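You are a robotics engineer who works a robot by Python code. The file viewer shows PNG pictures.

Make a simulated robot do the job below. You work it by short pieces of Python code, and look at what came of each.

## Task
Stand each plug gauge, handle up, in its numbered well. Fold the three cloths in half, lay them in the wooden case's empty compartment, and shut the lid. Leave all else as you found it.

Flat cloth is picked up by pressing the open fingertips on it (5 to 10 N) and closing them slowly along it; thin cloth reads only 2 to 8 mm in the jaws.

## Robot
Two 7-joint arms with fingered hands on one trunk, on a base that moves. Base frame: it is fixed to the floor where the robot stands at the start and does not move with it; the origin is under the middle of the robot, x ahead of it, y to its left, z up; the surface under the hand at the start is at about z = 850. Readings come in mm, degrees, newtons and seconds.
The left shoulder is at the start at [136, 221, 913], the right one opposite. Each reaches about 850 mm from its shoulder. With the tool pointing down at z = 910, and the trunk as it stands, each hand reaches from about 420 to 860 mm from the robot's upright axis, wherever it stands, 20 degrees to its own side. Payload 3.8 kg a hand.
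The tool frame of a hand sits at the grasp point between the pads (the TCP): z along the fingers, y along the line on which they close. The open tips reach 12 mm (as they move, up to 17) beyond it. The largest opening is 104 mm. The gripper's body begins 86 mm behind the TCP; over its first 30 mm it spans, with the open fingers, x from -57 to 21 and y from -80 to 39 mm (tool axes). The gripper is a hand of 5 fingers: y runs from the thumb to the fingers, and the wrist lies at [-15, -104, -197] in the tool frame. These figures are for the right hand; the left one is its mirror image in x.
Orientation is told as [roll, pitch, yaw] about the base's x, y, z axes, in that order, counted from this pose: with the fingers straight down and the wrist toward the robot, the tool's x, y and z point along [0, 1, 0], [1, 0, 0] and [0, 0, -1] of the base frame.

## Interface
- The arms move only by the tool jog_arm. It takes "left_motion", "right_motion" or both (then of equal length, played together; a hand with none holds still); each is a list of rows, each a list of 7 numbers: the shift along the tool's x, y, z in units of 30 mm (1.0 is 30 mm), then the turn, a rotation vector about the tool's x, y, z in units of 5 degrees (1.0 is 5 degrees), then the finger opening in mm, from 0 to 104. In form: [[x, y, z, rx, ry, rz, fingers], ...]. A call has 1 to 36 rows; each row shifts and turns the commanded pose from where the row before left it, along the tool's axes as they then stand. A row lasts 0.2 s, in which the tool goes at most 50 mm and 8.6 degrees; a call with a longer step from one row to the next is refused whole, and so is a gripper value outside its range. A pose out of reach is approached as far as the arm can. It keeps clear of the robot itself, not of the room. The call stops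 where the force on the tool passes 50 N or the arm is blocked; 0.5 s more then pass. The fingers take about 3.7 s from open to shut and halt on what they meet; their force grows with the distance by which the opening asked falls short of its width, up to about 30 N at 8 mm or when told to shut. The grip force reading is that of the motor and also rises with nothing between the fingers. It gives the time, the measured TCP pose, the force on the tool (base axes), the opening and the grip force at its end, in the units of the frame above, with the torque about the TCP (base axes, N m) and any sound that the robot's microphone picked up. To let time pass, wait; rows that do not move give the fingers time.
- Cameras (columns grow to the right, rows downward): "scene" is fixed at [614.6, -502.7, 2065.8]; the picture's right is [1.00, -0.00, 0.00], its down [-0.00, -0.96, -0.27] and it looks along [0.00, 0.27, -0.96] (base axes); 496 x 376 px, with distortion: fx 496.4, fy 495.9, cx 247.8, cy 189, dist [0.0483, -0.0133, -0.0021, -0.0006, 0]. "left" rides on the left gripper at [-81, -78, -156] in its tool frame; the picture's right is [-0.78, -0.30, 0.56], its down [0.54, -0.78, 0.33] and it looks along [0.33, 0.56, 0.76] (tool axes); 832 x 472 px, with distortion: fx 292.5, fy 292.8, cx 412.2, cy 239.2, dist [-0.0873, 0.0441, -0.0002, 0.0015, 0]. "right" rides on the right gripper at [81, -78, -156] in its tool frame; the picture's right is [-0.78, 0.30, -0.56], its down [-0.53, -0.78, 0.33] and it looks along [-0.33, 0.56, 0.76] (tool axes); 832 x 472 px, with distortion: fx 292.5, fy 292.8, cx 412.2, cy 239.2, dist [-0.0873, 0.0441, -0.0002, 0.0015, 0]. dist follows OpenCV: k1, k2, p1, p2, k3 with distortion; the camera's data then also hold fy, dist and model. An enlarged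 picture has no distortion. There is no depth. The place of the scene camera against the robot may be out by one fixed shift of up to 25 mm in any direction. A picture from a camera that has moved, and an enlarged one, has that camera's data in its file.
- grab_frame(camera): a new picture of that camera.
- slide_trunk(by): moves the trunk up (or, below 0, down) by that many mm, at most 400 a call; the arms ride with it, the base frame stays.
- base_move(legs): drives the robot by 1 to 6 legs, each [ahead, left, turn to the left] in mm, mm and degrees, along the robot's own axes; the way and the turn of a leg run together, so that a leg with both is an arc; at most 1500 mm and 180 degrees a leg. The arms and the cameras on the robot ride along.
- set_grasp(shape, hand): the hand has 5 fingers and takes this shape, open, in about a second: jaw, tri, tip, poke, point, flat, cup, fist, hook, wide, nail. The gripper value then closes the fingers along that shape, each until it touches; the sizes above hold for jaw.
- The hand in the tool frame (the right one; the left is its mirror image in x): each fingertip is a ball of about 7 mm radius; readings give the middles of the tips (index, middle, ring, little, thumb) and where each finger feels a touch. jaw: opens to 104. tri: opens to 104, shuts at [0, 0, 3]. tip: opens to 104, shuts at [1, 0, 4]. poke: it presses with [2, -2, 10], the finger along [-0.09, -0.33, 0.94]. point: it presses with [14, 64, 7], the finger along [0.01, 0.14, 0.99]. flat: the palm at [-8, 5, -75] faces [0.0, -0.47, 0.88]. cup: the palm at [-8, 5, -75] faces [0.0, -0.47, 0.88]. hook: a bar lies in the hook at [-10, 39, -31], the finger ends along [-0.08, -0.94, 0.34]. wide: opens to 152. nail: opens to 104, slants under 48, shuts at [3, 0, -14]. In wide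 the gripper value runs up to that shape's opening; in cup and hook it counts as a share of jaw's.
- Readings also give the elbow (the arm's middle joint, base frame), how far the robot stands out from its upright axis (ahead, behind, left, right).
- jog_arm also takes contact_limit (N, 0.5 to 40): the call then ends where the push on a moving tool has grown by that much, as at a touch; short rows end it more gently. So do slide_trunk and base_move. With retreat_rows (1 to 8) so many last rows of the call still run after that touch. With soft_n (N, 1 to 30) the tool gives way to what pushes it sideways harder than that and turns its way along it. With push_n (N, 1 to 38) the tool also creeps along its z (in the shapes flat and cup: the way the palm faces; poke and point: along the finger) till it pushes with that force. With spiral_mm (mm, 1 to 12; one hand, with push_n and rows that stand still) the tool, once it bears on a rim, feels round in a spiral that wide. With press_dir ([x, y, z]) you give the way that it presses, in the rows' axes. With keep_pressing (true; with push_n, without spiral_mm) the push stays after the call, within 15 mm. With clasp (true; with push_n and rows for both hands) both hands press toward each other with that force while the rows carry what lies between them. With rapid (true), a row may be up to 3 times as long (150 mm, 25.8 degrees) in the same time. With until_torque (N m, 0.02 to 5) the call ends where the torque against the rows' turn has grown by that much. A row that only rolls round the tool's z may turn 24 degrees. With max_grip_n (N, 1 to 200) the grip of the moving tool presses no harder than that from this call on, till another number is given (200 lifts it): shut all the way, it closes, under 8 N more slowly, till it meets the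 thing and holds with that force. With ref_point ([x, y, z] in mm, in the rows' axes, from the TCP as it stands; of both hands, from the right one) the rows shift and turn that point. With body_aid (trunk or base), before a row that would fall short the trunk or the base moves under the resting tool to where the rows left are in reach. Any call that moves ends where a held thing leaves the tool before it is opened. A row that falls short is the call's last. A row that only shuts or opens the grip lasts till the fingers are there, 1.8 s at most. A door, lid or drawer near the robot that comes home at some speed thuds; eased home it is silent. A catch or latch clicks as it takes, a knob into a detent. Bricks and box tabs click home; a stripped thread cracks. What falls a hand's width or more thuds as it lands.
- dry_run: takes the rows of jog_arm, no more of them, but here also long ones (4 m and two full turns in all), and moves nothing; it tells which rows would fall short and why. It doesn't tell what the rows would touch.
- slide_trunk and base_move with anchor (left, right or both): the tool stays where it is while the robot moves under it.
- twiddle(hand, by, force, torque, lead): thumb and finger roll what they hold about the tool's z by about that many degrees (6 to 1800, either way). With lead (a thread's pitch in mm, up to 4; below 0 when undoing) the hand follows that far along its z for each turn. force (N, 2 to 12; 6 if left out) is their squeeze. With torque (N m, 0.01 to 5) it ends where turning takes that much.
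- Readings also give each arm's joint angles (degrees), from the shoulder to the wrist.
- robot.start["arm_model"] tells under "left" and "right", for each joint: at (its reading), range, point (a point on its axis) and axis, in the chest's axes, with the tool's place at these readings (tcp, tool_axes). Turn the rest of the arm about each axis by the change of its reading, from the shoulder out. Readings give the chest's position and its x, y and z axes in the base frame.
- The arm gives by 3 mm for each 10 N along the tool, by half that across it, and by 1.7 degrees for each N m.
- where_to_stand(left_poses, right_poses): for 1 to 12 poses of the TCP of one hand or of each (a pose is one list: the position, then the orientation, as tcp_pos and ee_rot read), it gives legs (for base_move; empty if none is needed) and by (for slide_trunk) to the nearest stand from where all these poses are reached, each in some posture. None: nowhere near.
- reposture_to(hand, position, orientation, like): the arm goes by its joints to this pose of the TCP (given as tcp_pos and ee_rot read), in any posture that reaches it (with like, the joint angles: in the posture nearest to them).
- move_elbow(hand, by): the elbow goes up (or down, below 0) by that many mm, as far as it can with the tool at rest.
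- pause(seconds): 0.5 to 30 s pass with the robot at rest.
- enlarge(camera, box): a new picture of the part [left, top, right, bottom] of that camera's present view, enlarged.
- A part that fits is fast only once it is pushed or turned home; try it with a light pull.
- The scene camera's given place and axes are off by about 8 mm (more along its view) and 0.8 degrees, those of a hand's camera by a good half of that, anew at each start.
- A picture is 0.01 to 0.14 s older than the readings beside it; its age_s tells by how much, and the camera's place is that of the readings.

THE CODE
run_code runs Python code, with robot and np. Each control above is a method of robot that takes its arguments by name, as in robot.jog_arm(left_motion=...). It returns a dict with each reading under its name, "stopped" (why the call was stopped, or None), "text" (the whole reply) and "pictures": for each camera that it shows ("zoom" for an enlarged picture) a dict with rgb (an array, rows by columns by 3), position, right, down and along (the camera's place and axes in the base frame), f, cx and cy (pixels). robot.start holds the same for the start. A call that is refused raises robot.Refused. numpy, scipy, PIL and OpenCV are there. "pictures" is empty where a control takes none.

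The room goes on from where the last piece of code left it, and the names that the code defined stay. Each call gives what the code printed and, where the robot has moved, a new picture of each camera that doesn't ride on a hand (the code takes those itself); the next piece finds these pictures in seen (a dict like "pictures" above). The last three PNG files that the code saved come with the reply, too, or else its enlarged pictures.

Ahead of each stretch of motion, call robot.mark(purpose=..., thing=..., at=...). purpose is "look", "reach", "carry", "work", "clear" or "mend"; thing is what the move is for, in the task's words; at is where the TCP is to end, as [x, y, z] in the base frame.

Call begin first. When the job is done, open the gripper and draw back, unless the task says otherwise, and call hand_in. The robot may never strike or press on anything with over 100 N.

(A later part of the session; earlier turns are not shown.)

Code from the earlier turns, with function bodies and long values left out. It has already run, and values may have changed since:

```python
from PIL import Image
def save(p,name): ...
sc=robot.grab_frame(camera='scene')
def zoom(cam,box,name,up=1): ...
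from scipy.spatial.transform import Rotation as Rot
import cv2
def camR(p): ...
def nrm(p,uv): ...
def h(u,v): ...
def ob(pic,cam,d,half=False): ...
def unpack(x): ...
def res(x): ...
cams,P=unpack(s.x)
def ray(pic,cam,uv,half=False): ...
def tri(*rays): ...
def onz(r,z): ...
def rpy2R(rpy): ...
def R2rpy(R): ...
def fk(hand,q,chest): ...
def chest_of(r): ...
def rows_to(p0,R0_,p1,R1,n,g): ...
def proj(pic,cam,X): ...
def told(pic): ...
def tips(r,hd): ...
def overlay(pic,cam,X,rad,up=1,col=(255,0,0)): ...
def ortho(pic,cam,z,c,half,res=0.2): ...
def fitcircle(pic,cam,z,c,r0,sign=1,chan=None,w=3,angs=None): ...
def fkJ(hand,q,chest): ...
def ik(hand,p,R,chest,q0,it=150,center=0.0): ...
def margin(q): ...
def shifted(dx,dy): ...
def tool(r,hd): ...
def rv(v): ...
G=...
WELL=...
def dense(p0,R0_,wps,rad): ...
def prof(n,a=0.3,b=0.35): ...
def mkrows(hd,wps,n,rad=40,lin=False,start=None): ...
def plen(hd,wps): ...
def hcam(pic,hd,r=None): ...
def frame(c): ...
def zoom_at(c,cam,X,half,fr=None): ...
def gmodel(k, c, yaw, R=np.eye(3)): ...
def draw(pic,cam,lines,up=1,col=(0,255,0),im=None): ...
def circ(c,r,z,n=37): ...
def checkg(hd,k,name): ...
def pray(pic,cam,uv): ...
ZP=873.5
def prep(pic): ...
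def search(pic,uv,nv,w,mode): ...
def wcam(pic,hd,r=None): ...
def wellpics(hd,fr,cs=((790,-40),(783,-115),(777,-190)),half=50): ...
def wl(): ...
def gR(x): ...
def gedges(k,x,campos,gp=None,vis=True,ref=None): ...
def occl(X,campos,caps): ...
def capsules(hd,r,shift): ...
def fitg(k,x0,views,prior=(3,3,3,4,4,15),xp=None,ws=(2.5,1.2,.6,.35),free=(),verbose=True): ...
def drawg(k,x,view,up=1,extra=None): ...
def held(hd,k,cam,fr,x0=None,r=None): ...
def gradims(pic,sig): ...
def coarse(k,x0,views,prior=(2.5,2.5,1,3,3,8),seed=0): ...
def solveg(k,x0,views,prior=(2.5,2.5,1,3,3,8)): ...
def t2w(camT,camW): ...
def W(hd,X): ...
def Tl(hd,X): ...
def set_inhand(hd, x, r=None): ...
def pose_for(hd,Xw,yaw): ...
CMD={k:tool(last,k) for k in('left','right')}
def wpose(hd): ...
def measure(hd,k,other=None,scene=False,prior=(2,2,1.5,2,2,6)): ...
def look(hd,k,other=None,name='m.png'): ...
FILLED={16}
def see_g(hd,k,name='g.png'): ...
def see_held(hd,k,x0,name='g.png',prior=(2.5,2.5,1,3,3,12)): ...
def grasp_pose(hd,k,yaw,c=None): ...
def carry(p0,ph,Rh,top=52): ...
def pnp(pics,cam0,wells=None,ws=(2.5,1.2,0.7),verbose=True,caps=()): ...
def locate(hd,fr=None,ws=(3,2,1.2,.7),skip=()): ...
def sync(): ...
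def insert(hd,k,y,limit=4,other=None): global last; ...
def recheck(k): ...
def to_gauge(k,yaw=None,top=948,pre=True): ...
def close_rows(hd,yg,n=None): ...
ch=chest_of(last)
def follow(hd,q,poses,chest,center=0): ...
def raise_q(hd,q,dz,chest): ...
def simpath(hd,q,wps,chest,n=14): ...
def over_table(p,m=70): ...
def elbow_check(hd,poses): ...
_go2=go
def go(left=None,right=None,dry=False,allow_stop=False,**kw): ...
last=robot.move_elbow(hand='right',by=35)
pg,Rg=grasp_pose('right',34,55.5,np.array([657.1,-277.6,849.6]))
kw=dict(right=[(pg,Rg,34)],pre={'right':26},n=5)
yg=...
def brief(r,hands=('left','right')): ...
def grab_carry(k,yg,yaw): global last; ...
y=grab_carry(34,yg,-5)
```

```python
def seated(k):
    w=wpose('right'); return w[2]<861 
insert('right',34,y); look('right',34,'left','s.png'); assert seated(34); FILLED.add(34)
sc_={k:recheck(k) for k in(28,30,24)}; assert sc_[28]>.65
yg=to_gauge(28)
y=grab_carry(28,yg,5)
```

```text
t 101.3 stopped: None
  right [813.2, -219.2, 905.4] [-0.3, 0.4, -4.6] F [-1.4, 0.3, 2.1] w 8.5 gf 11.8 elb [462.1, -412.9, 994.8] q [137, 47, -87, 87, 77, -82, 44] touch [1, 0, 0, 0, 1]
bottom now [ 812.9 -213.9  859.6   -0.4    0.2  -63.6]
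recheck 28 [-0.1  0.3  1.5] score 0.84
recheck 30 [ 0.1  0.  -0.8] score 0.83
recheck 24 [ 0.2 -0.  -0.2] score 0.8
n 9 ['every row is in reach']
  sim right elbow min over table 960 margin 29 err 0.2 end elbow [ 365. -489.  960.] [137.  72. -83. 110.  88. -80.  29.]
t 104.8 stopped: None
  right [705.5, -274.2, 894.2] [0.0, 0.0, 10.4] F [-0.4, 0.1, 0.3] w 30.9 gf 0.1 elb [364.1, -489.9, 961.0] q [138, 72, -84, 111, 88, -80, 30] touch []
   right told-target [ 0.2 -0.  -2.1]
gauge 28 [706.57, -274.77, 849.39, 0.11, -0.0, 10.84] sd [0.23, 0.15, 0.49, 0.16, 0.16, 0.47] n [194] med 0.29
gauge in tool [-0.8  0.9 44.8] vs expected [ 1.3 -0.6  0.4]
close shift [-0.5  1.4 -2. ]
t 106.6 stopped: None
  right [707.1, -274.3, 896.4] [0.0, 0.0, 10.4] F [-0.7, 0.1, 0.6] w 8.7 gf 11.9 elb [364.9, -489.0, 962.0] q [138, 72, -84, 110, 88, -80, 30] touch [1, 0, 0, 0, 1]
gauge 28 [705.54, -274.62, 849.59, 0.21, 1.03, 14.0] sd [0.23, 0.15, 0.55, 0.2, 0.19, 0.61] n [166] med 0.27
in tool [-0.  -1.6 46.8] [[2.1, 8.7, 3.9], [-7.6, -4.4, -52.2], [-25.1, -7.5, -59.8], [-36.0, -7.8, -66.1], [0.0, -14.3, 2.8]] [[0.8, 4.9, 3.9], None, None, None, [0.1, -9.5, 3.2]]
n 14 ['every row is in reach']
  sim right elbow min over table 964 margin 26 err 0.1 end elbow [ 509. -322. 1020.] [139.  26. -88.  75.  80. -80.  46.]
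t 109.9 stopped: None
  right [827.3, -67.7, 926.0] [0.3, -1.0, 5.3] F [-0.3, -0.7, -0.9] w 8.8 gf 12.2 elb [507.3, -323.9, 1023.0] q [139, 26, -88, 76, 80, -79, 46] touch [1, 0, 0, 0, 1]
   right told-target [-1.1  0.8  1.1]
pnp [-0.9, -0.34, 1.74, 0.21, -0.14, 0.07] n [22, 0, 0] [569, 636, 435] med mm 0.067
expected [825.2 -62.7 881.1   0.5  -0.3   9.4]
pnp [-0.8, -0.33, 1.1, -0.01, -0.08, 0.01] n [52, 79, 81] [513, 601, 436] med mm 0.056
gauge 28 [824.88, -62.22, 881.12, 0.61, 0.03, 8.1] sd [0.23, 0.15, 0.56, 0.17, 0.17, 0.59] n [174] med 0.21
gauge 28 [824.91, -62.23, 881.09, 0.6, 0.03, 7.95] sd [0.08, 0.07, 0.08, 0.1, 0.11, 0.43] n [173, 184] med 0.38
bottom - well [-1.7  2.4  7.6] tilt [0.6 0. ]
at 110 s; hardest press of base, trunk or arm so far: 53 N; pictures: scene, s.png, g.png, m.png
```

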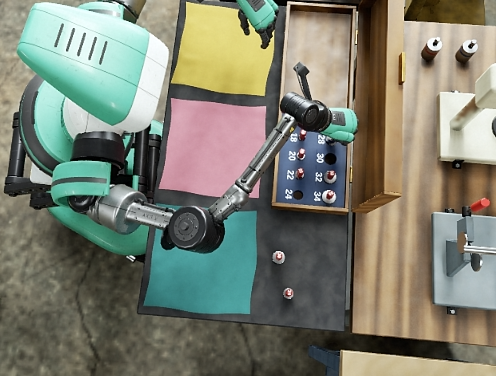

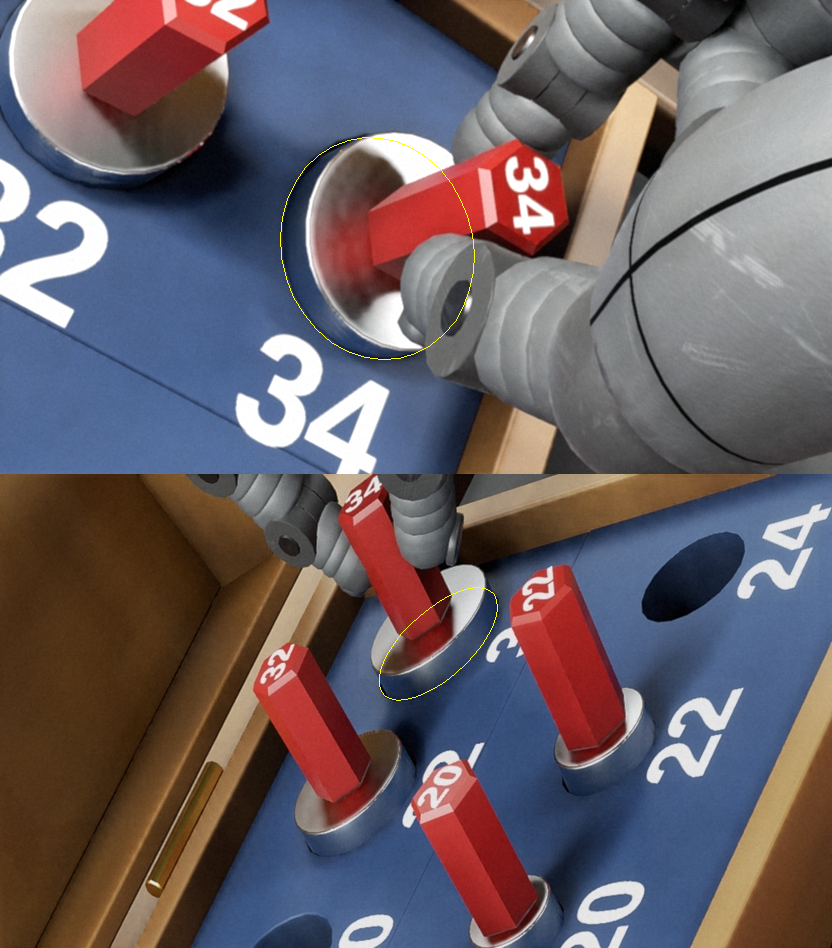

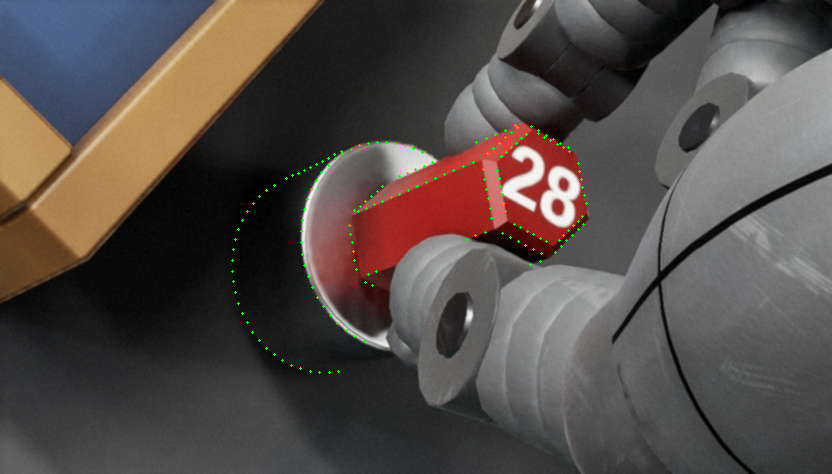

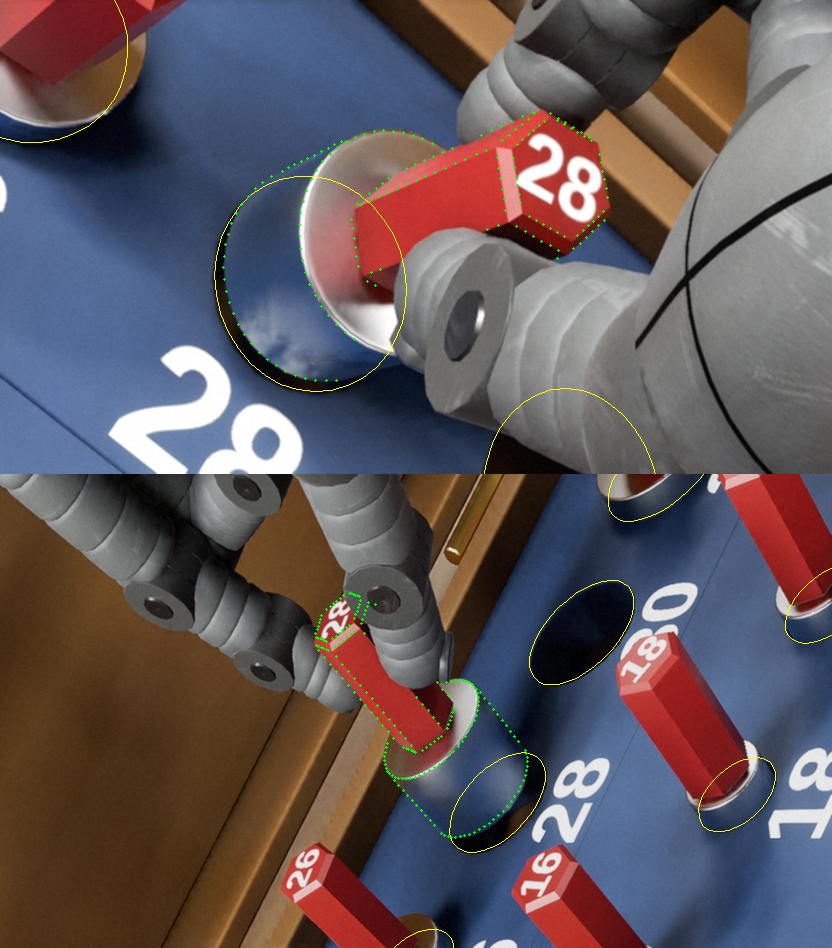

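```python
insert('right',28,y); look('right',28,'left','s.png'); assert seated(28); FILLED.add(28)
sc_={k:recheck(k) for k in(30,24)}; assert sc_[30]>.65
yg=to_gauge(30,top=952)
y=grab_carry(30,yg,-4)
```

```text
t 112.6 stopped: stopped in row 10 (right hand): the force on the tool changed by as much as was asked; the commanded pose now lies on the row's line, as far along as the tool got
  right [829.0, -69.9, 905.8] [-0.3, -0.9, 5.3] F [-0.8, -0.1, 0.6] w 9.0 gf 11.8 elb [509.1, -328.9, 1012.9] q [137, 27, -89, 78, 78, -78, 47] touch [1, 0, 0, 0, 1]
bottom now [826.8 -64.6 861.1  -0.    0.1   7.9]
Traceback (most recent call last):
  File "code52", line 2, in <module>
    insert('right',28,y); look('right',28,'left','s.png'); assert seated(28); FILLED.add(28)
                                                                  ~~~~~~^^^^
AssertionError
at 113 s; hardest press of base, trunk or arm so far: 53 N; pictures: scene, s.png
```

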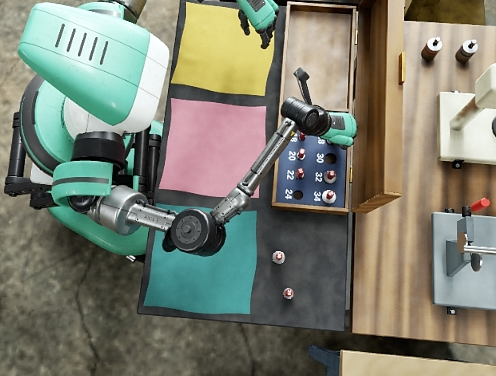

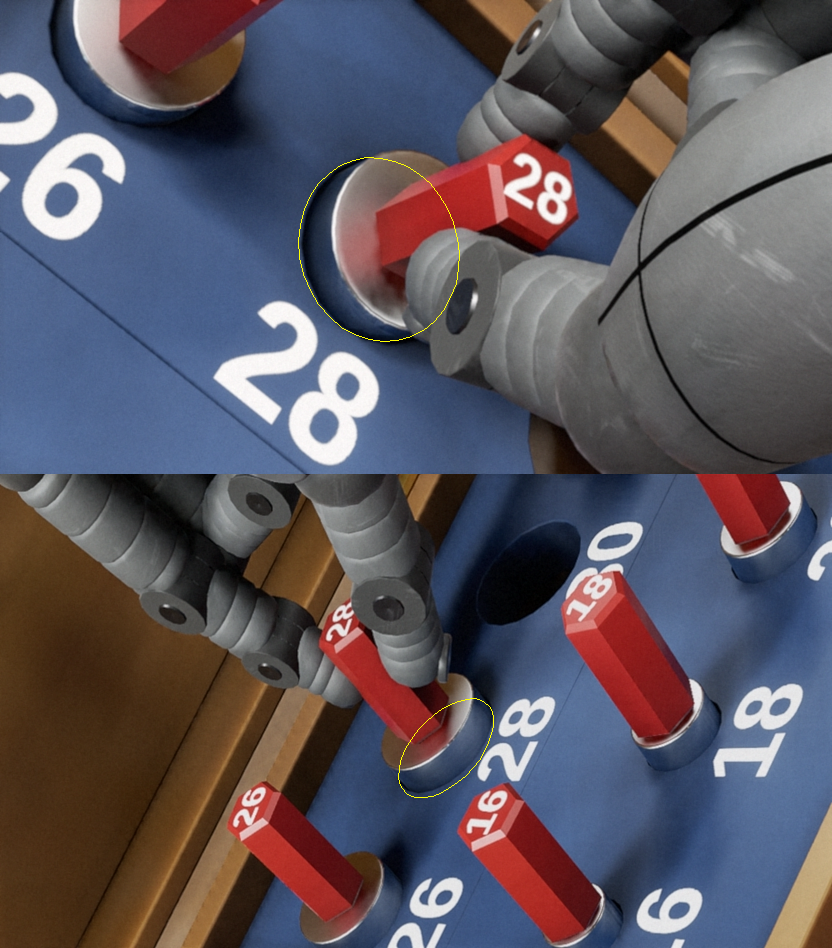

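```python
def seated(k): return wpose('right')[2]<862.5
FILLED.add(28)
sc_={k:recheck(k) for k in(30,24)}; assert sc_[30]>.65
yg=to_gauge(30,top=952)
y=grab_carry(30,yg,-4)
```

```text
recheck 30 [ 0.2 -0.  -0.6] score 0.83
recheck 24 [0.3 0.  0.3] score 0.81
n 16 ['every row is in reach']
  sim right elbow min over table 947 margin 25 err 0.1 end elbow [ 318. -506.  947.] [141.  82. -86. 111.  84. -84.  32.]
t 117.3 stopped: None
  right [686.4, -363.8, 895.9] [0.0, 0.1, -3.0] F [-0.5, -0.1, 0.4] w 33.0 gf 0.2 elb [318.9, -506.1, 944.8] q [138, 82, -82, 111, 84, -84, 32] touch []
   right told-target [-0.4  0.2 -0.4]
gauge 30 [687.65, -365.28, 848.96, 0.15, 0.01, -4.85] sd [0.19, 0.17, 0.46, 0.16, 0.14, 0.47] n [204] med 0.25
gauge in tool [-1.4  1.4 46.9] vs expected [ 0.9 -1.3  0.5]
close shift [-1.6  1.7 -0.1]
t 119.1 stopped: None
  right [688.1, -365.2, 895.7] [0.0, 0.1, -3.0] F [-0.7, -0.1, 0.3] w 6.8 gf 12.2 elb [318.9, -506.1, 944.8] q [137, 82, -82, 110, 84, -84, 31] touch [1, 0, 0, 0, 1]
gauge 30 [685.89, -364.74, 849.04, 0.23, 0.77, -1.37] sd [0.18, 0.17, 0.51, 0.19, 0.15, 0.55] n [176] med 0.16
in tool [ 0.3 -2.1 46.7] [[0.8, 7.9, 3.4], [-8.8, -3.1, -52.5], [-25.0, -7.6, -60.9], [-36.3, -6.7, -66.8], [-0.5, -14.7, 3.5]] [[1.1, 3.7, 3.8], None, None, None, [0.5, -9.8, 3.4]]
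n 15 ['every row is in reach']
  sim right elbow min over table 947 margin 21 err 0.1 end elbow [ 501. -349. 1011.] [137.  31. -85.  79.  75. -85.  51.]
t 122.6 stopped: None
  right [825.9, -119.6, 924.6] [-0.1, -0.5, -4.0] F [-0.1, -0.4, -1.0] w 6.8 gf 11.8 elb [498.1, -348.9, 1016.9] q [139, 32, -88, 79, 77, -84, 51] touch [1, 0, 0, 0, 1]
   right told-target [ 0.8 -0.3  1.3]
pnp [1.41, 0.11, -1.93, -0.1, 0.25, -0.03] n [23, 30, 36] [516, 592, 350] med mm 0.068
expected [ 823.8 -114.7  877.9   -0.2    0.1   -1.9]
pnp [1.21, 0.1, -0.58, 0.07, 0.19, -0.01] n [15, 33, 68] [514, 587, 448] med mm 0.054
gauge 30 [823.43, -113.58, 878.11, 0.01, 0.54, -4.02] sd [0.19, 0.17, 0.53, 0.18, 0.15, 0.57] n [178] med 0.22
gauge 30 [823.49, -113.58, 878.09, -0.02, 0.48, -4.0] sd [0.08, 0.07, 0.08, 0.1, 0.1, 0.41] n [179, 188] med 0.38
bottom - well [1.3 0.9 4.6] tilt [-0.   0.5]
at 123 s; hardest press of base, trunk or arm so far: 53 N; pictures: scene, g.png, m.png
```

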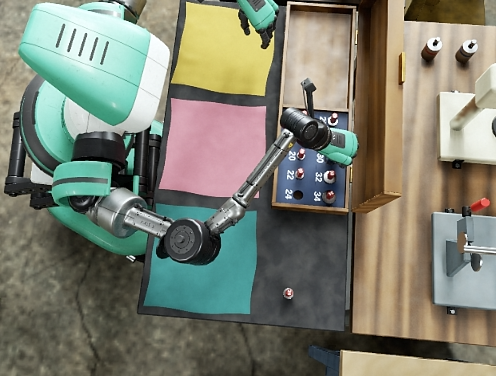

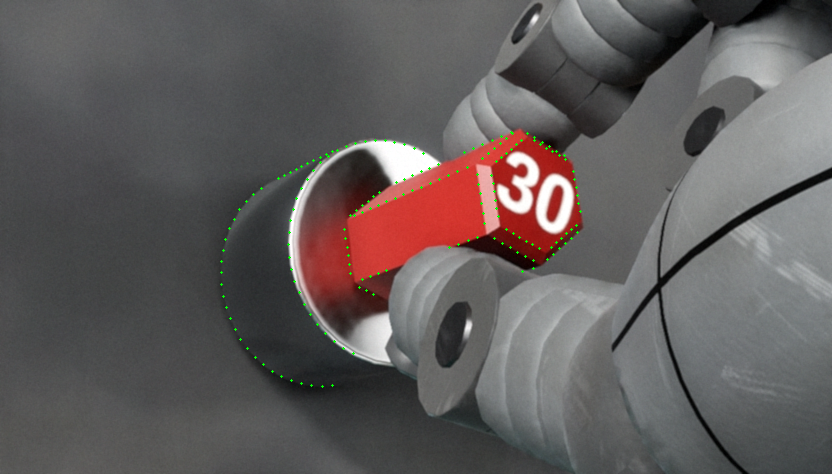

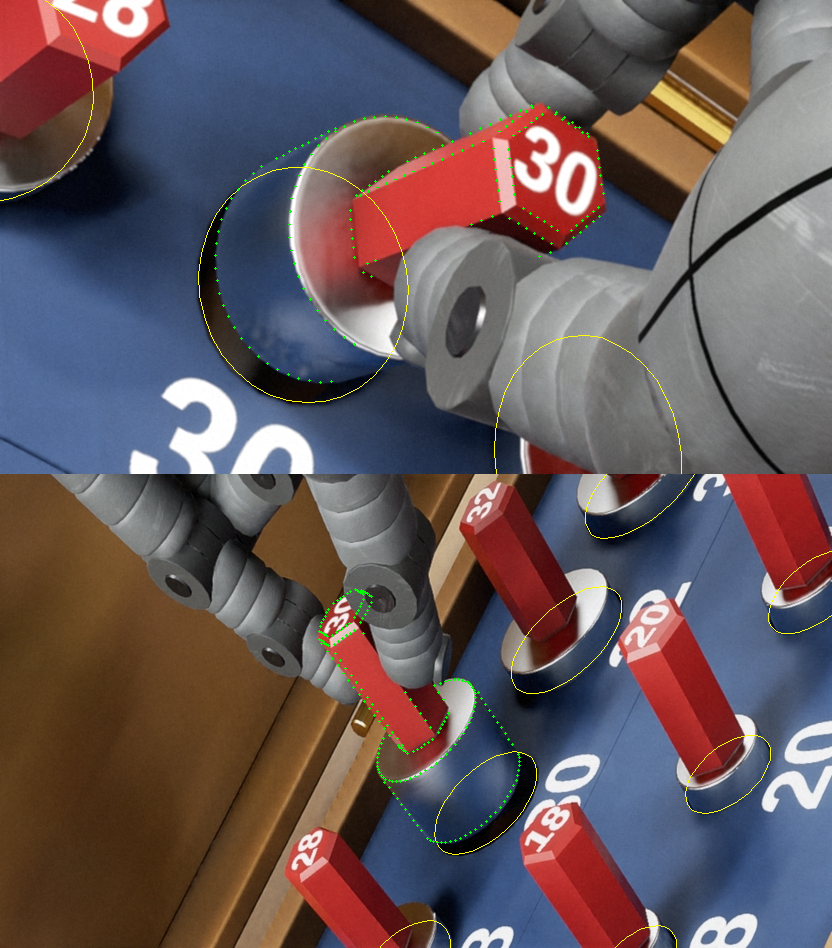

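```python
insert('right',30,y); look('right',30,'left','s.png'); assert seated(30); FILLED.add(30)
assert recheck(24)>.65
yg=to_gauge(24,top=952)
y=grab_carry(24,yg,-5)
```

```text
t 124.6 stopped: None
  right [823.9, -120.3, 905.8] [0.0, -1.1, -4.0] F [-0.6, 0.0, 1.2] w 6.8 gf 11.8 elb [497.0, -357.1, 1008.0] q [137, 33, -88, 83, 75, -82, 54] touch [1, 0, 0, 0, 1]
bottom now [ 822.3 -113.9  859.5    0.    -0.1   -4. ]
recheck 24 [ 0.2 -0.  -0.2] score 0.81
n 16 ['every row is in reach']
  sim right elbow min over table 943 margin 27 err 0.1 end elbow [ 314. -507.  943.] [139.  83. -85.  97.  84. -82.  19.]
t 129.1 stopped: None
  right [706.0, -448.7, 894.4] [0.1, 0.3, -4.9] F [-0.3, -0.3, 0.2] w 34.5 gf 0.0 elb [312.9, -507.0, 943.0] q [136, 83, -83, 97, 84, -82, 19] touch []
   right told-target [-1.3 -0.4 -1.9]
gauge 24 [708.57, -449.11, 846.96, 0.16, 0.1, -4.99] sd [0.18, 0.19, 0.49, 0.15, 0.13, 0.47] n [218] med 0.3
gauge in tool [-0.3  2.8 47.4] vs expected [ 1.3 -0.9 -2.1]
close shift [-0.3  3.5  0.4]
t 131.0 stopped: None
  right [709.5, -448.9, 893.9] [0.2, 0.3, -4.9] F [-0.3, 0.1, 0.1] w 9.5 gf 12.4 elb [315.0, -506.9, 942.7] q [136, 83, -83, 97, 84, -82, 19] touch [1, 0, 0, 0, 1]
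gauge 24 [709.34, -449.19, 847.86, 0.81, 1.66, -3.51] sd [0.19, 0.19, 0.54, 0.18, 0.15, 0.59] n [175] med 0.24
in tool [-0.5  0.1 46. ] [[0.7, 11.2, 3.4], [-7.9, -3.0, -52.0], [-24.7, -7.0, -60.1], [-35.9, -8.1, -65.5], [0.7, -12.2, 3.5]] [[1.3, 6.1, 4.1], None, None, None, [0.1, -6.9, 2.6]]
n 14 ['every row is in reach']
  sim right elbow min over table 945 margin 21 err 0.1 end elbow [ 428. -445.  993.] [139.  55. -83. 105.  78. -89.  53.]
t 134.3 stopped: None
  right [738.1, -210.7, 925.1] [-0.1, -1.4, -5.1] F [0.0, -0.1, -0.7] w 9.4 gf 11.9 elb [424.9, -444.9, 998.0] q [141, 56, -85, 105, 79, -88, 54] touch [1, 0, 0, 0, 1]
   right told-target [ 0.6 -0.1  0.7]
pnp [-0.41, 0.38, 0.18, -0.08, 0.03, -0.05] n [0, 0, 25] [574, 678, 402] med mm 0.056
expected [ 739.  -207.4  879.6   -0.    -0.1   -3.3]
pnp [0.28, 0.1, -0.07, -0.01, 0.03, -0.0] n [0, 0, 35] [514, 598, 446] med mm 0.056
gauge 24 [738.89, -206.91, 880.27, -0.24, -0.29, -3.1] sd [0.22, 0.21, 0.58, 0.19, 0.16, 0.57] n [174] med 0.21
gauge 24 [738.72, -206.72, 880.76, -0.32, -0.38, -3.09] sd [0.08, 0.1, 0.1, 0.11, 0.1, 0.57] n [173, 70] med 0.23
bottom - well [0.1 1.2 7.3] tilt [-0.3 -0.4]
at 134 s; hardest press of base, trunk or arm so far: 53 N; pictures: scene, s.png, g.png, m.png
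```

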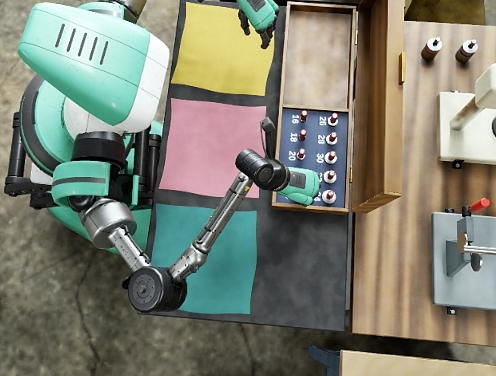

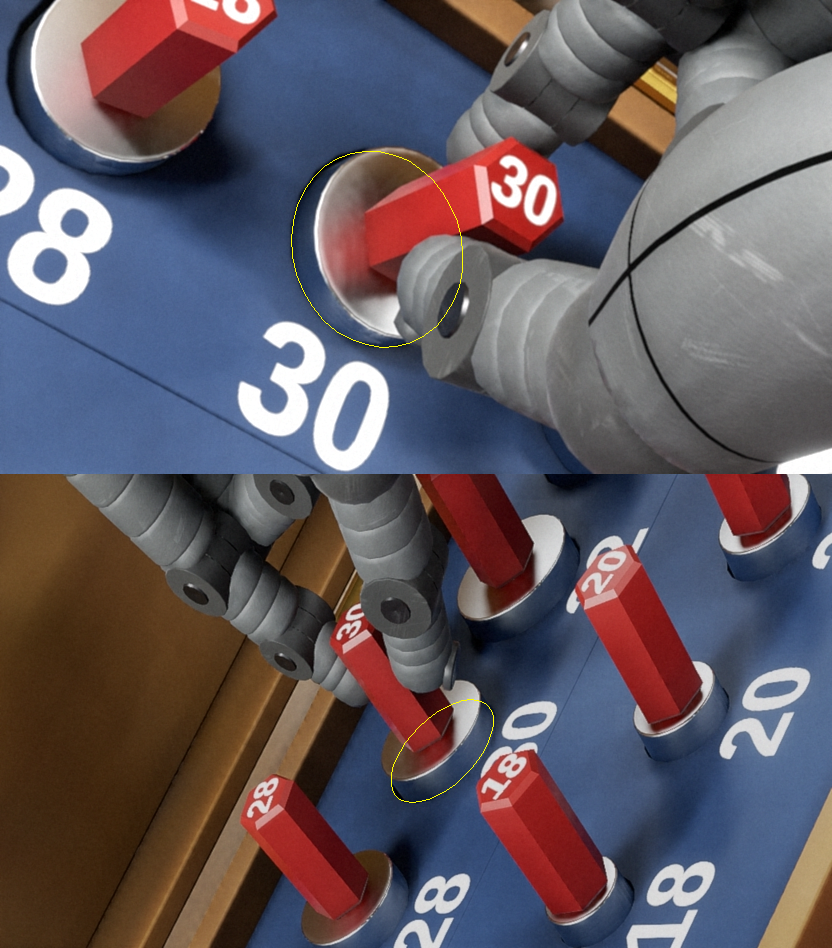

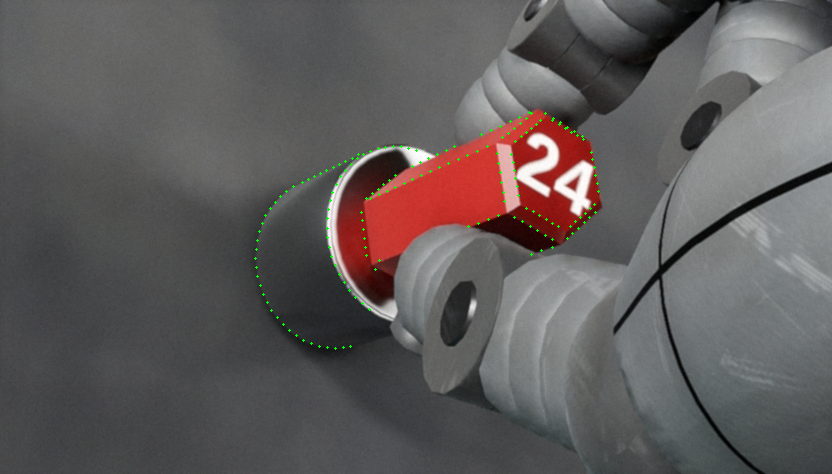

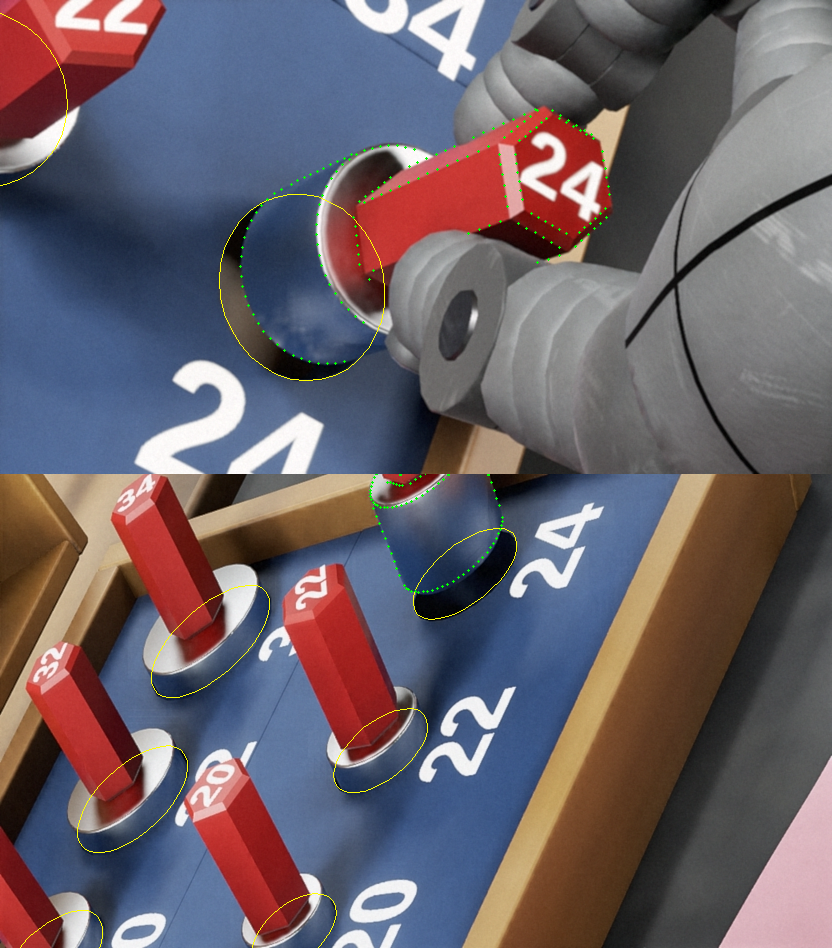

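```python
insert('right',24,y); look('right',24,'left','s.png'); assert seated(24); FILLED.add(24)
def topview(x0,x1,y0,y1,z=851,res=1.0,name=None):
    # mosaic from scene zooms; picture: +x right, +y up
    xs=np.arange(x0,x1,res); ys=np.arange(y1,y0,-res); XX,YY=np.meshgrid(xs,ys); X=np.c_[XX.ravel(),YY.ravel(),np.full(XX.size,z)]
    fr=frame('scene'); uv,_=proj(fr,cams['S'],X[::50]); lo=np.maximum(uv.min(0)-3,0); hi=np.minimum(uv.max(0)+3,[496,376])
    zz=robot.enlarge(camera='scene',box=[int(lo[0]),int(lo[1]),int(hi[0]),int(hi[1])])['pictures']['zoom']
    uv=proj(zz,cams['S'],X)[0].reshape(*XX.shape,2).astype(np.float32); im=cv2.remap(zz['rgb'],uv[...,0],uv[...,1],cv2.INTER_CUBIC)
    if name:
        g=im.copy()
        for x in range(int(np.ceil(x0/50)*50),int(x1),50):
            u=int((x-x0)/res); g[:8,u]=(255,0,0); cv2.putText(g,str(x),(u+2,20),0,.4,(255,0,0))
        for y_ in range(int(np.ceil(y0/50)*50),int(y1),50):
            v=int((y1-y_)/res); g[min(v,len(g)-1),:8]=(255,0,0); cv2.putText(g,str(y_),(10,v+4),0,.4,(255,0,0))
        Image.fromarray(g).save(name)
    return im,xs,ys
topview(340,930,-520,380,name='a.png')
fr=frame('left'); save(fr,'b.png')
```

```text
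t 136.6 stopped: None
  right [738.4, -212.6, 903.4] [-0.1, -0.9, -5.1] F [0.4, -0.3, 2.7] w 9.4 gf 12.3 elb [424.0, -449.0, 989.1] q [139, 57, -86, 107, 77, -87, 54] touch [1, 0, 0, 0, 1]
bottom now [ 739.1 -208.2  859.4   -0.3    0.2   -3.1]
at 137 s; hardest press of base, trunk or arm so far: 53 N; pictures: scene, s.png, a.png, b.png
```

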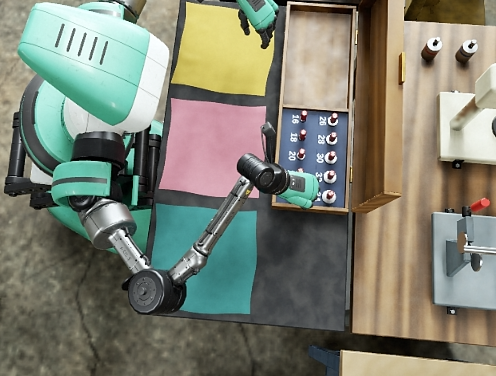

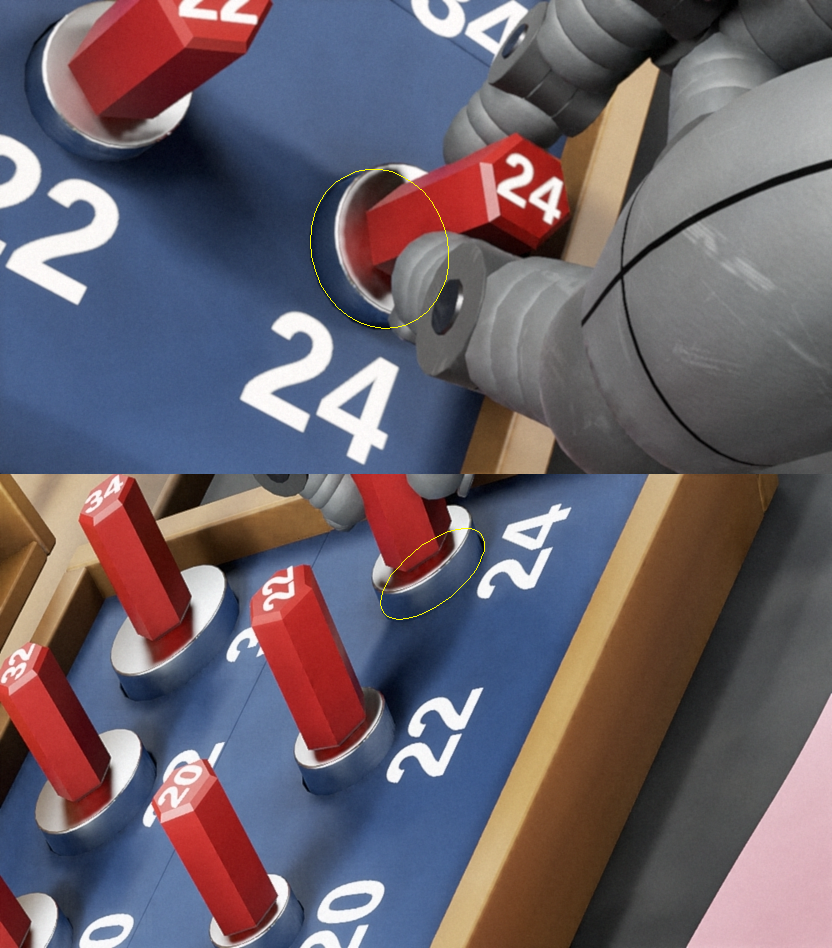

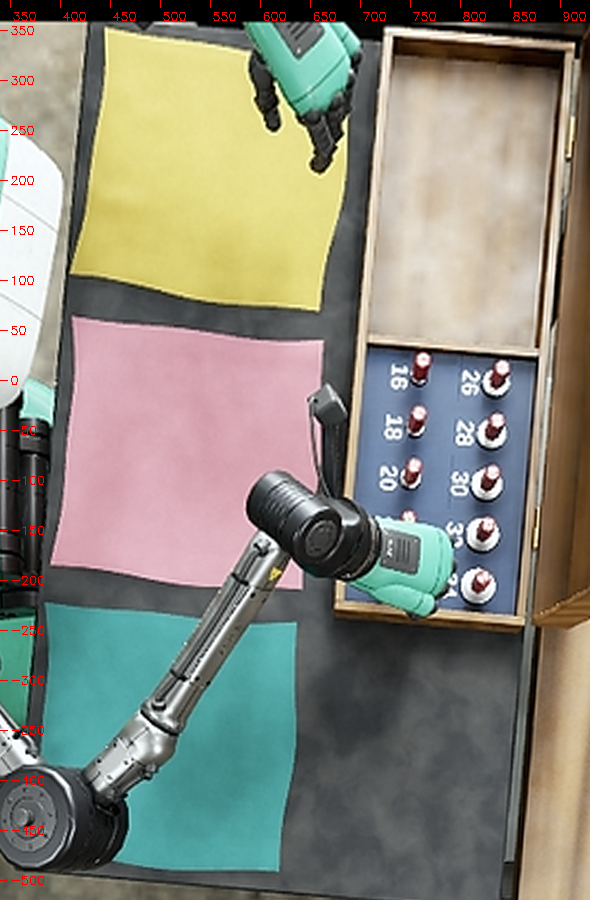

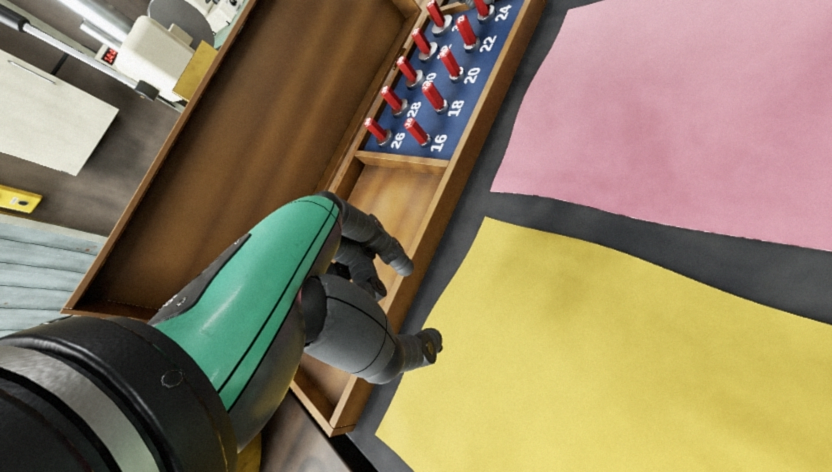

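```python
def u2(a): a=np.radians(a); return np.array([np.cos(a),np.sin(a),0]),np.array([-np.sin(a),np.cos(a),0])
def pair(c,yaw,half=92,out=10,pitch=0):
    ex,ey=u2(yaw); c=np.array(c,float); o={}
    for hd,s in(('left',1),('right',-1)):
        o[hd]=(c+s*half*ey, Rot.from_rotvec(ey*np.radians(pitch)).as_matrix()@rpy2R([0,0,yaw-s*out]))
    return o
COMP=np.array([801,168,859.7]); CY=-4.9
ex,ey=u2(CY)
def comp(d,z,lat=0): return np.r_[(COMP+ex*(d-84)+ey*lat)[:2],z]   # d: from the near wall's inner face
BASE=np.array([120.,0,0])
def test(seq,base):
    sh=BASE-np.r_[base,0]; wl_=[(s['left'][0]+sh,s['left'][1]) for s in seq]; wr_=[(s['right'][0]+sh,s['right'][1]) for s in seq]
    rows={}
    for hd,w in(('left',wl_),('right',wr_)):
        p,R=CMD[hd]; rr=[]; poses=[]
        for p1,R1 in [(p+[0,0,60],R)]+w:
            rr+=rows_to(p,R,p1,R1,3,30); poses+=mkrows(hd,[(p1,R1)],4,start=(p,R),lin=True)[1]; p,R=p1,R1
        rows[hd+'_motion']=rr; o=follow(hd,np.array(last[hd+'_joint angles']),poses,chest_of(last))
        for t in o[7::4]: print('   ',hd,(t[2]-sh).round(),'over' if over_table(t[2]-sh) else '',t[0].round(),'e%.0f'%t[1])
    print(base,[l for l in robot.dry_run(**rows)['text'].split('\n') if 'fingertips' not in l])
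for bx in(80,55):
    test([pair([527,-73,920],-5.2),pair([527,-73,858],-5.2),pair([527,-73,990],-5.2)],[bx,-73])
test([pair(comp(-60,985),CY),pair(comp(40,950),CY),pair(comp(115,878),CY),pair(comp(147,900),CY)],[125,165])
```

```text
left [ 381.  368. 1016.] over [145.  54. -77. 131.  94. -89.  64.] e0
    left [380. 378. 992.] over [140.  57. -82. 138.  85. -84.  68.] e0
    left [ 383.  352. 1043.] over [151.  49. -73. 120. 100. -96.  60.] e0
    right [ 386. -504. 1028.] over [148.  51. -77. 133.  94. -96.  78.] e0
    right [ 388. -513. 1005.] over [142.  54. -82. 141.  86. -92.  82.] e0
    right [ 385. -488. 1055.] over [ 153.   47.  -73.  122.  100. -102.   72.] e0
[80, -73] ['every row is in reach']
    left [ 363.  364. 1013.] over [144.  53. -78. 127.  91. -88.  61.] e0
    left [362. 374. 990.] over [139.  56. -83. 134.  83. -83.  65.] e0
    left [ 366.  347. 1041.] over [150.  48. -75. 116.  98. -94.  57.] e0
    right [ 367. -501. 1025.] over [146.  50. -78. 129.  91. -95.  75.] e0
    right [ 369. -510. 1002.] over [141.  53. -83. 137.  83. -90.  79.] e0
    right [ 366. -484. 1052.] over [ 152.   46.  -74.  119.   97. -101.   69.] e0
[55, -73] ['every row is in reach']
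    left [ 446.  580. 1033.]  [147.  47. -78. 108.  93. -91.  49.] e0
    left [ 483.  545. 1020.]  [140.  39. -83.  91.  86. -83.  40.] e0
    left [511. 517. 991.]  [133.  32. -87.  79.  81. -73.  34.] e0
    left [523. 484. 999.]  [133.  25. -86.  65.  83. -73.  27.] e0
    right [ 460. -224. 1049.] over [148.  41. -78. 109.  91. -97.  64.] e0
    right [ 486. -205. 1028.] over [142.  36. -83.  95.  83. -88.  54.] e0
    right [ 508. -189.  996.] over [134.  33. -88.  84.  76. -78.  48.] e0
    right [ 518. -164. 1004.] over [135.  27. -87.  72.  78. -77.  41.] e0
[125, 165] ['every row is in reach']
at 137 s; hardest press of base, trunk or arm so far: 53 N; pictures: scene
```

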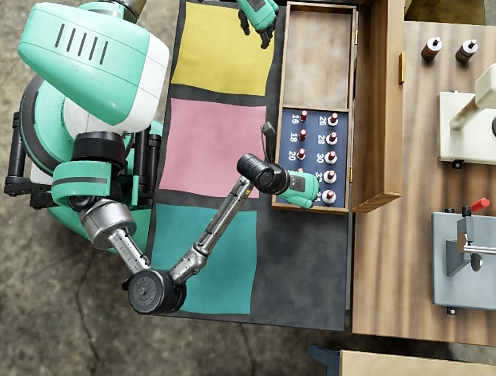

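```python
def cmask(im,col):
    hsv=cv2.cvtColor(im,cv2.COLOR_RGB2HSV).astype(int); H_,S_,V_=hsv[...,0],hsv[...,1],hsv[...,2]
    if col=='pink': return ((H_>155)|(H_<3))&(S_>35)&(S_<150)&(V_>130)
    if col=='yellow': return (H_>21)&(H_<35)&(S_>80)&(V_>130)
    if col=='teal': return (H_>84)&(H_<97)&(S_>90)&(V_>80)
def rect_view(pic,cam,c,yaw,half=170,z=851,res=0.5):
    ex_,ey_=u2(yaw); g=np.arange(-half,half+.01,res); A,B=np.meshgrid(g,-g); X=np.r_[c[:2],z]+A.reshape(-1,1)*ex_+B.reshape(-1,1)*ey_
    uv=proj(pic,cam,X)[0].reshape(*A.shape,2).astype(np.float32); return cv2.remap(pic['rgb'],uv[...,0],uv[...,1],cv2.INTER_CUBIC),g
def outline(pic,cam,col,c,yaw):
    im,g=rect_view(pic,cam,c,yaw); m=cmask(im,col)
    for lat in(115,92,46,0,-46,-92,-115):
        row=m[np.argmin(abs(-g-lat))]; i=np.where(row)[0]
        if len(i): print(col,'lat',lat,'near %.1f far %.1f mid %.1f'%(g[i[0]],g[i[-1]],(g[i[0]]+g[i[-1]])/2))
    for d in(-110,0,110):
        i=np.where(m[:,np.argmin(abs(g-d))])[0]
        if len(i): print('   d',d,'left %.1f right %.1f'%(-g[i[0]],-g[i[-1]]))
    return im
CL={'pink':(np.array([527,-73.]),-5.2),'teal':(np.array([502,-357.5]),-4.3),'yellow':(np.array([553,211.]),-8.4)}
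s0=sc['pictures']['scene']
ims=[outline(s0,cams['S'],'pink',*CL['pink'])]
fr=frame('scene'); ims.append(outline(fr,cams['S'],'pink',*CL['pink']))
Image.fromarray(np.hstack(ims)).save('a.png')
```

```text
pink lat 115 near -126.0 far 125.5 mid -0.2
pink lat 92 near -122.5 far 126.0 mid 1.8
pink lat 46 near -119.5 far 129.0 mid 4.8
pink lat 0 near -121.5 far 133.5 mid 6.0
pink lat -46 near -120.0 far 128.5 mid 4.2
pink lat -92 near -122.5 far 125.0 mid 1.2
pink lat -115 near -126.0 far 126.0 mid 0.0
   d -110 left 144.5 right -123.0
   d 0 left 123.5 right -131.0
   d 110 left 124.0 right -126.0
pink lat 115 near -126.0 far 125.5 mid -0.2
pink lat 92 near -122.0 far 126.0 mid 2.0
pink lat 46 near -119.5 far 125.0 mid 2.8
pink lat 0 near -121.5 far 132.0 mid 5.2
pink lat -46 near -120.0 far 63.0 mid -28.5
pink lat -92 near -122.5 far 64.0 mid -29.2
pink lat -115 near -126.0 far 126.0 mid 0.0
   d -110 left 124.5 right -123.0
   d 0 left 123.0 right -131.0
   d 110 left 124.0 right -126.0
at 137 s; hardest press of base, trunk or arm so far: 53 N; pictures: a.png
```

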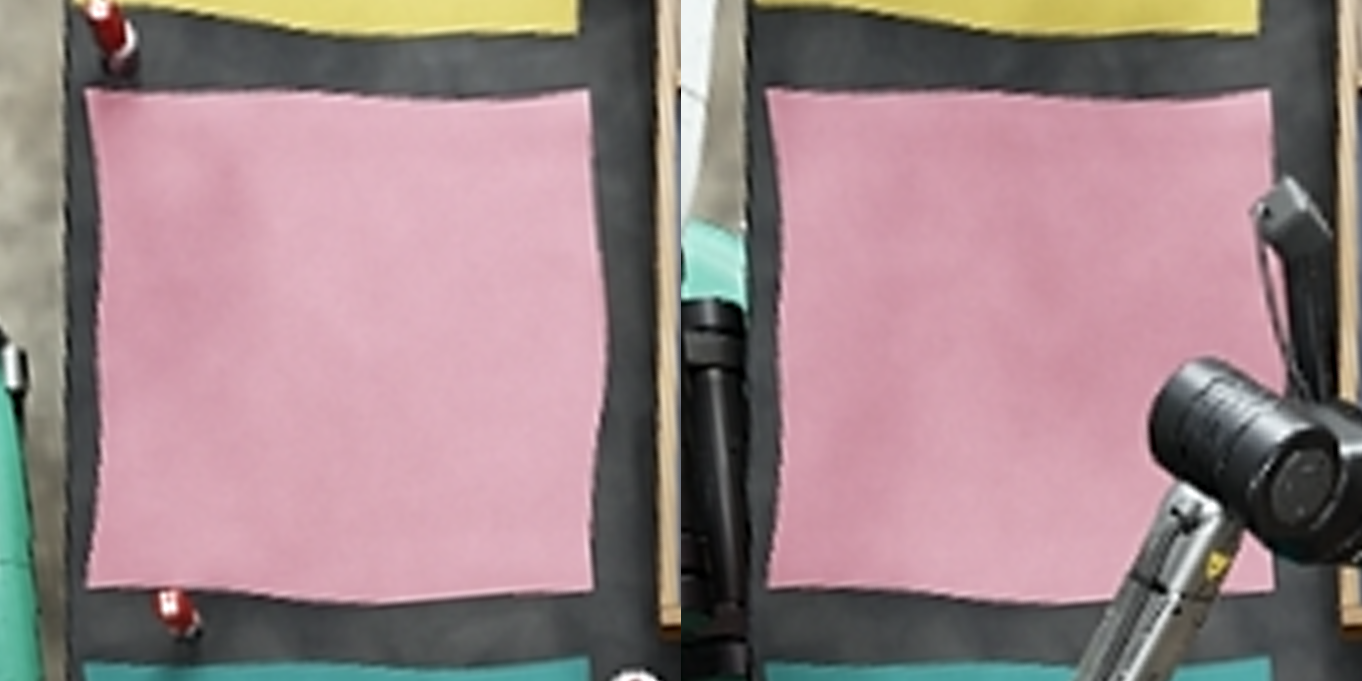

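```python
def toldpair(o): return {hd:(Tl(hd,p),R) for hd,(p,R) in o.items()}
def ccentre(col,d,lat,z):
    c,yaw=CL[col]; a,b=u2(yaw); return np.r_[c,z]+a*d+b*lat
sync(); sh=np.array([50,50,0.])
pre_=toldpair(pair(ccentre('pink',1.5,-3,925)+sh,-5.2))
p0=CMD['right'][0]
kw=dict(left=[(pre_['left'][0],pre_['left'][1])],right=[(p0+[0,0,45],None,45),(pre_['right'][0]+[20,-5,20],pre_['right'][1]),(pre_['right'][0],None)],pre={'right':24},rad=30)
assert go(dry=True,**kw)
robot.mark(purpose='reach',thing='pink cloth',at=ccentre('pink',1.5,-95,862).tolist()); go(**kw)
last=robot.base_move(legs=[[-50,-50,0]]); brief(last); print(last['robot x, y, heading'],last['chest position'],last['chest axes']); assert not last['stopped']
last=robot.set_grasp(shape='tri',hand='left'); last=robot.set_grasp(shape='tri',hand='right'); GRIP={'left':102,'right':102}; sync()
save(frame('left'),'a.png'); save(frame('right'),'b.png'); zoom('scene',[265,100,360,215],'c',2)
```

```text
n 10 ['every row is in reach']
  sim left elbow min over table 1015 margin 17 err 0.2 end elbow [ 442.  417. 1028.] [145.  47. -77. 127.  92. -90.  67.]
  sim right elbow min over table 990 margin 12 err 0.1 end elbow [ 408. -450. 1016.] [147.  57. -77. 132.  94. -96.  71.]
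t 140.0 stopped: None
  left [583.3, 63.1, 926.4] [0.0, 0.0, -15.3] F [0.3, 0.2, -0.3] w 40.0 gf 0.0 elb [443.0, 417.1, 1026.9] q [145, 47, -77, 127, 92, -90, 67] touch []
  right [571.4, -120.6, 923.7] [0.0, -0.2, 4.8] F [-0.1, 0.0, 0.3] w 43.6 gf 0.0 elb [406.8, -449.9, 1016.9] q [147, 57, -77, 133, 94, -95, 72] touch []
   left told-target [0.3 0.2 0.7]
   right told-target [ 0.  -0.4 -2. ]
t 141.7 stopped: None
  left [533.3, 15.0, 926.2] [-0.1, 0.1, -15.2] F [0.2, 0.0, -0.3] w 40.0 gf 0.1 elb [392.1, 368.1, 1027.0] q [145, 48, -77, 127, 92, -90, 66] touch []
  right [522.2, -168.9, 924.0] [0.0, -0.1, 4.8] F [-0.1, -0.1, 0.0] w 43.6 gf 0.1 elb [358.0, -499.0, 1017.0] q [147, 57, -77, 132, 94, -95, 72] touch []
[64.9, -53.9, 0.2] [168.4, -48.9, 934.4] [[0.8962, 0.0014, -0.4436], [-0.0017, 1.0, -0.0002], [0.4436, 0.001, 0.8962]]
at 146 s; hardest press of base, trunk or arm so far: 53 N; pictures: scene, a.png, b.png, c.png
```

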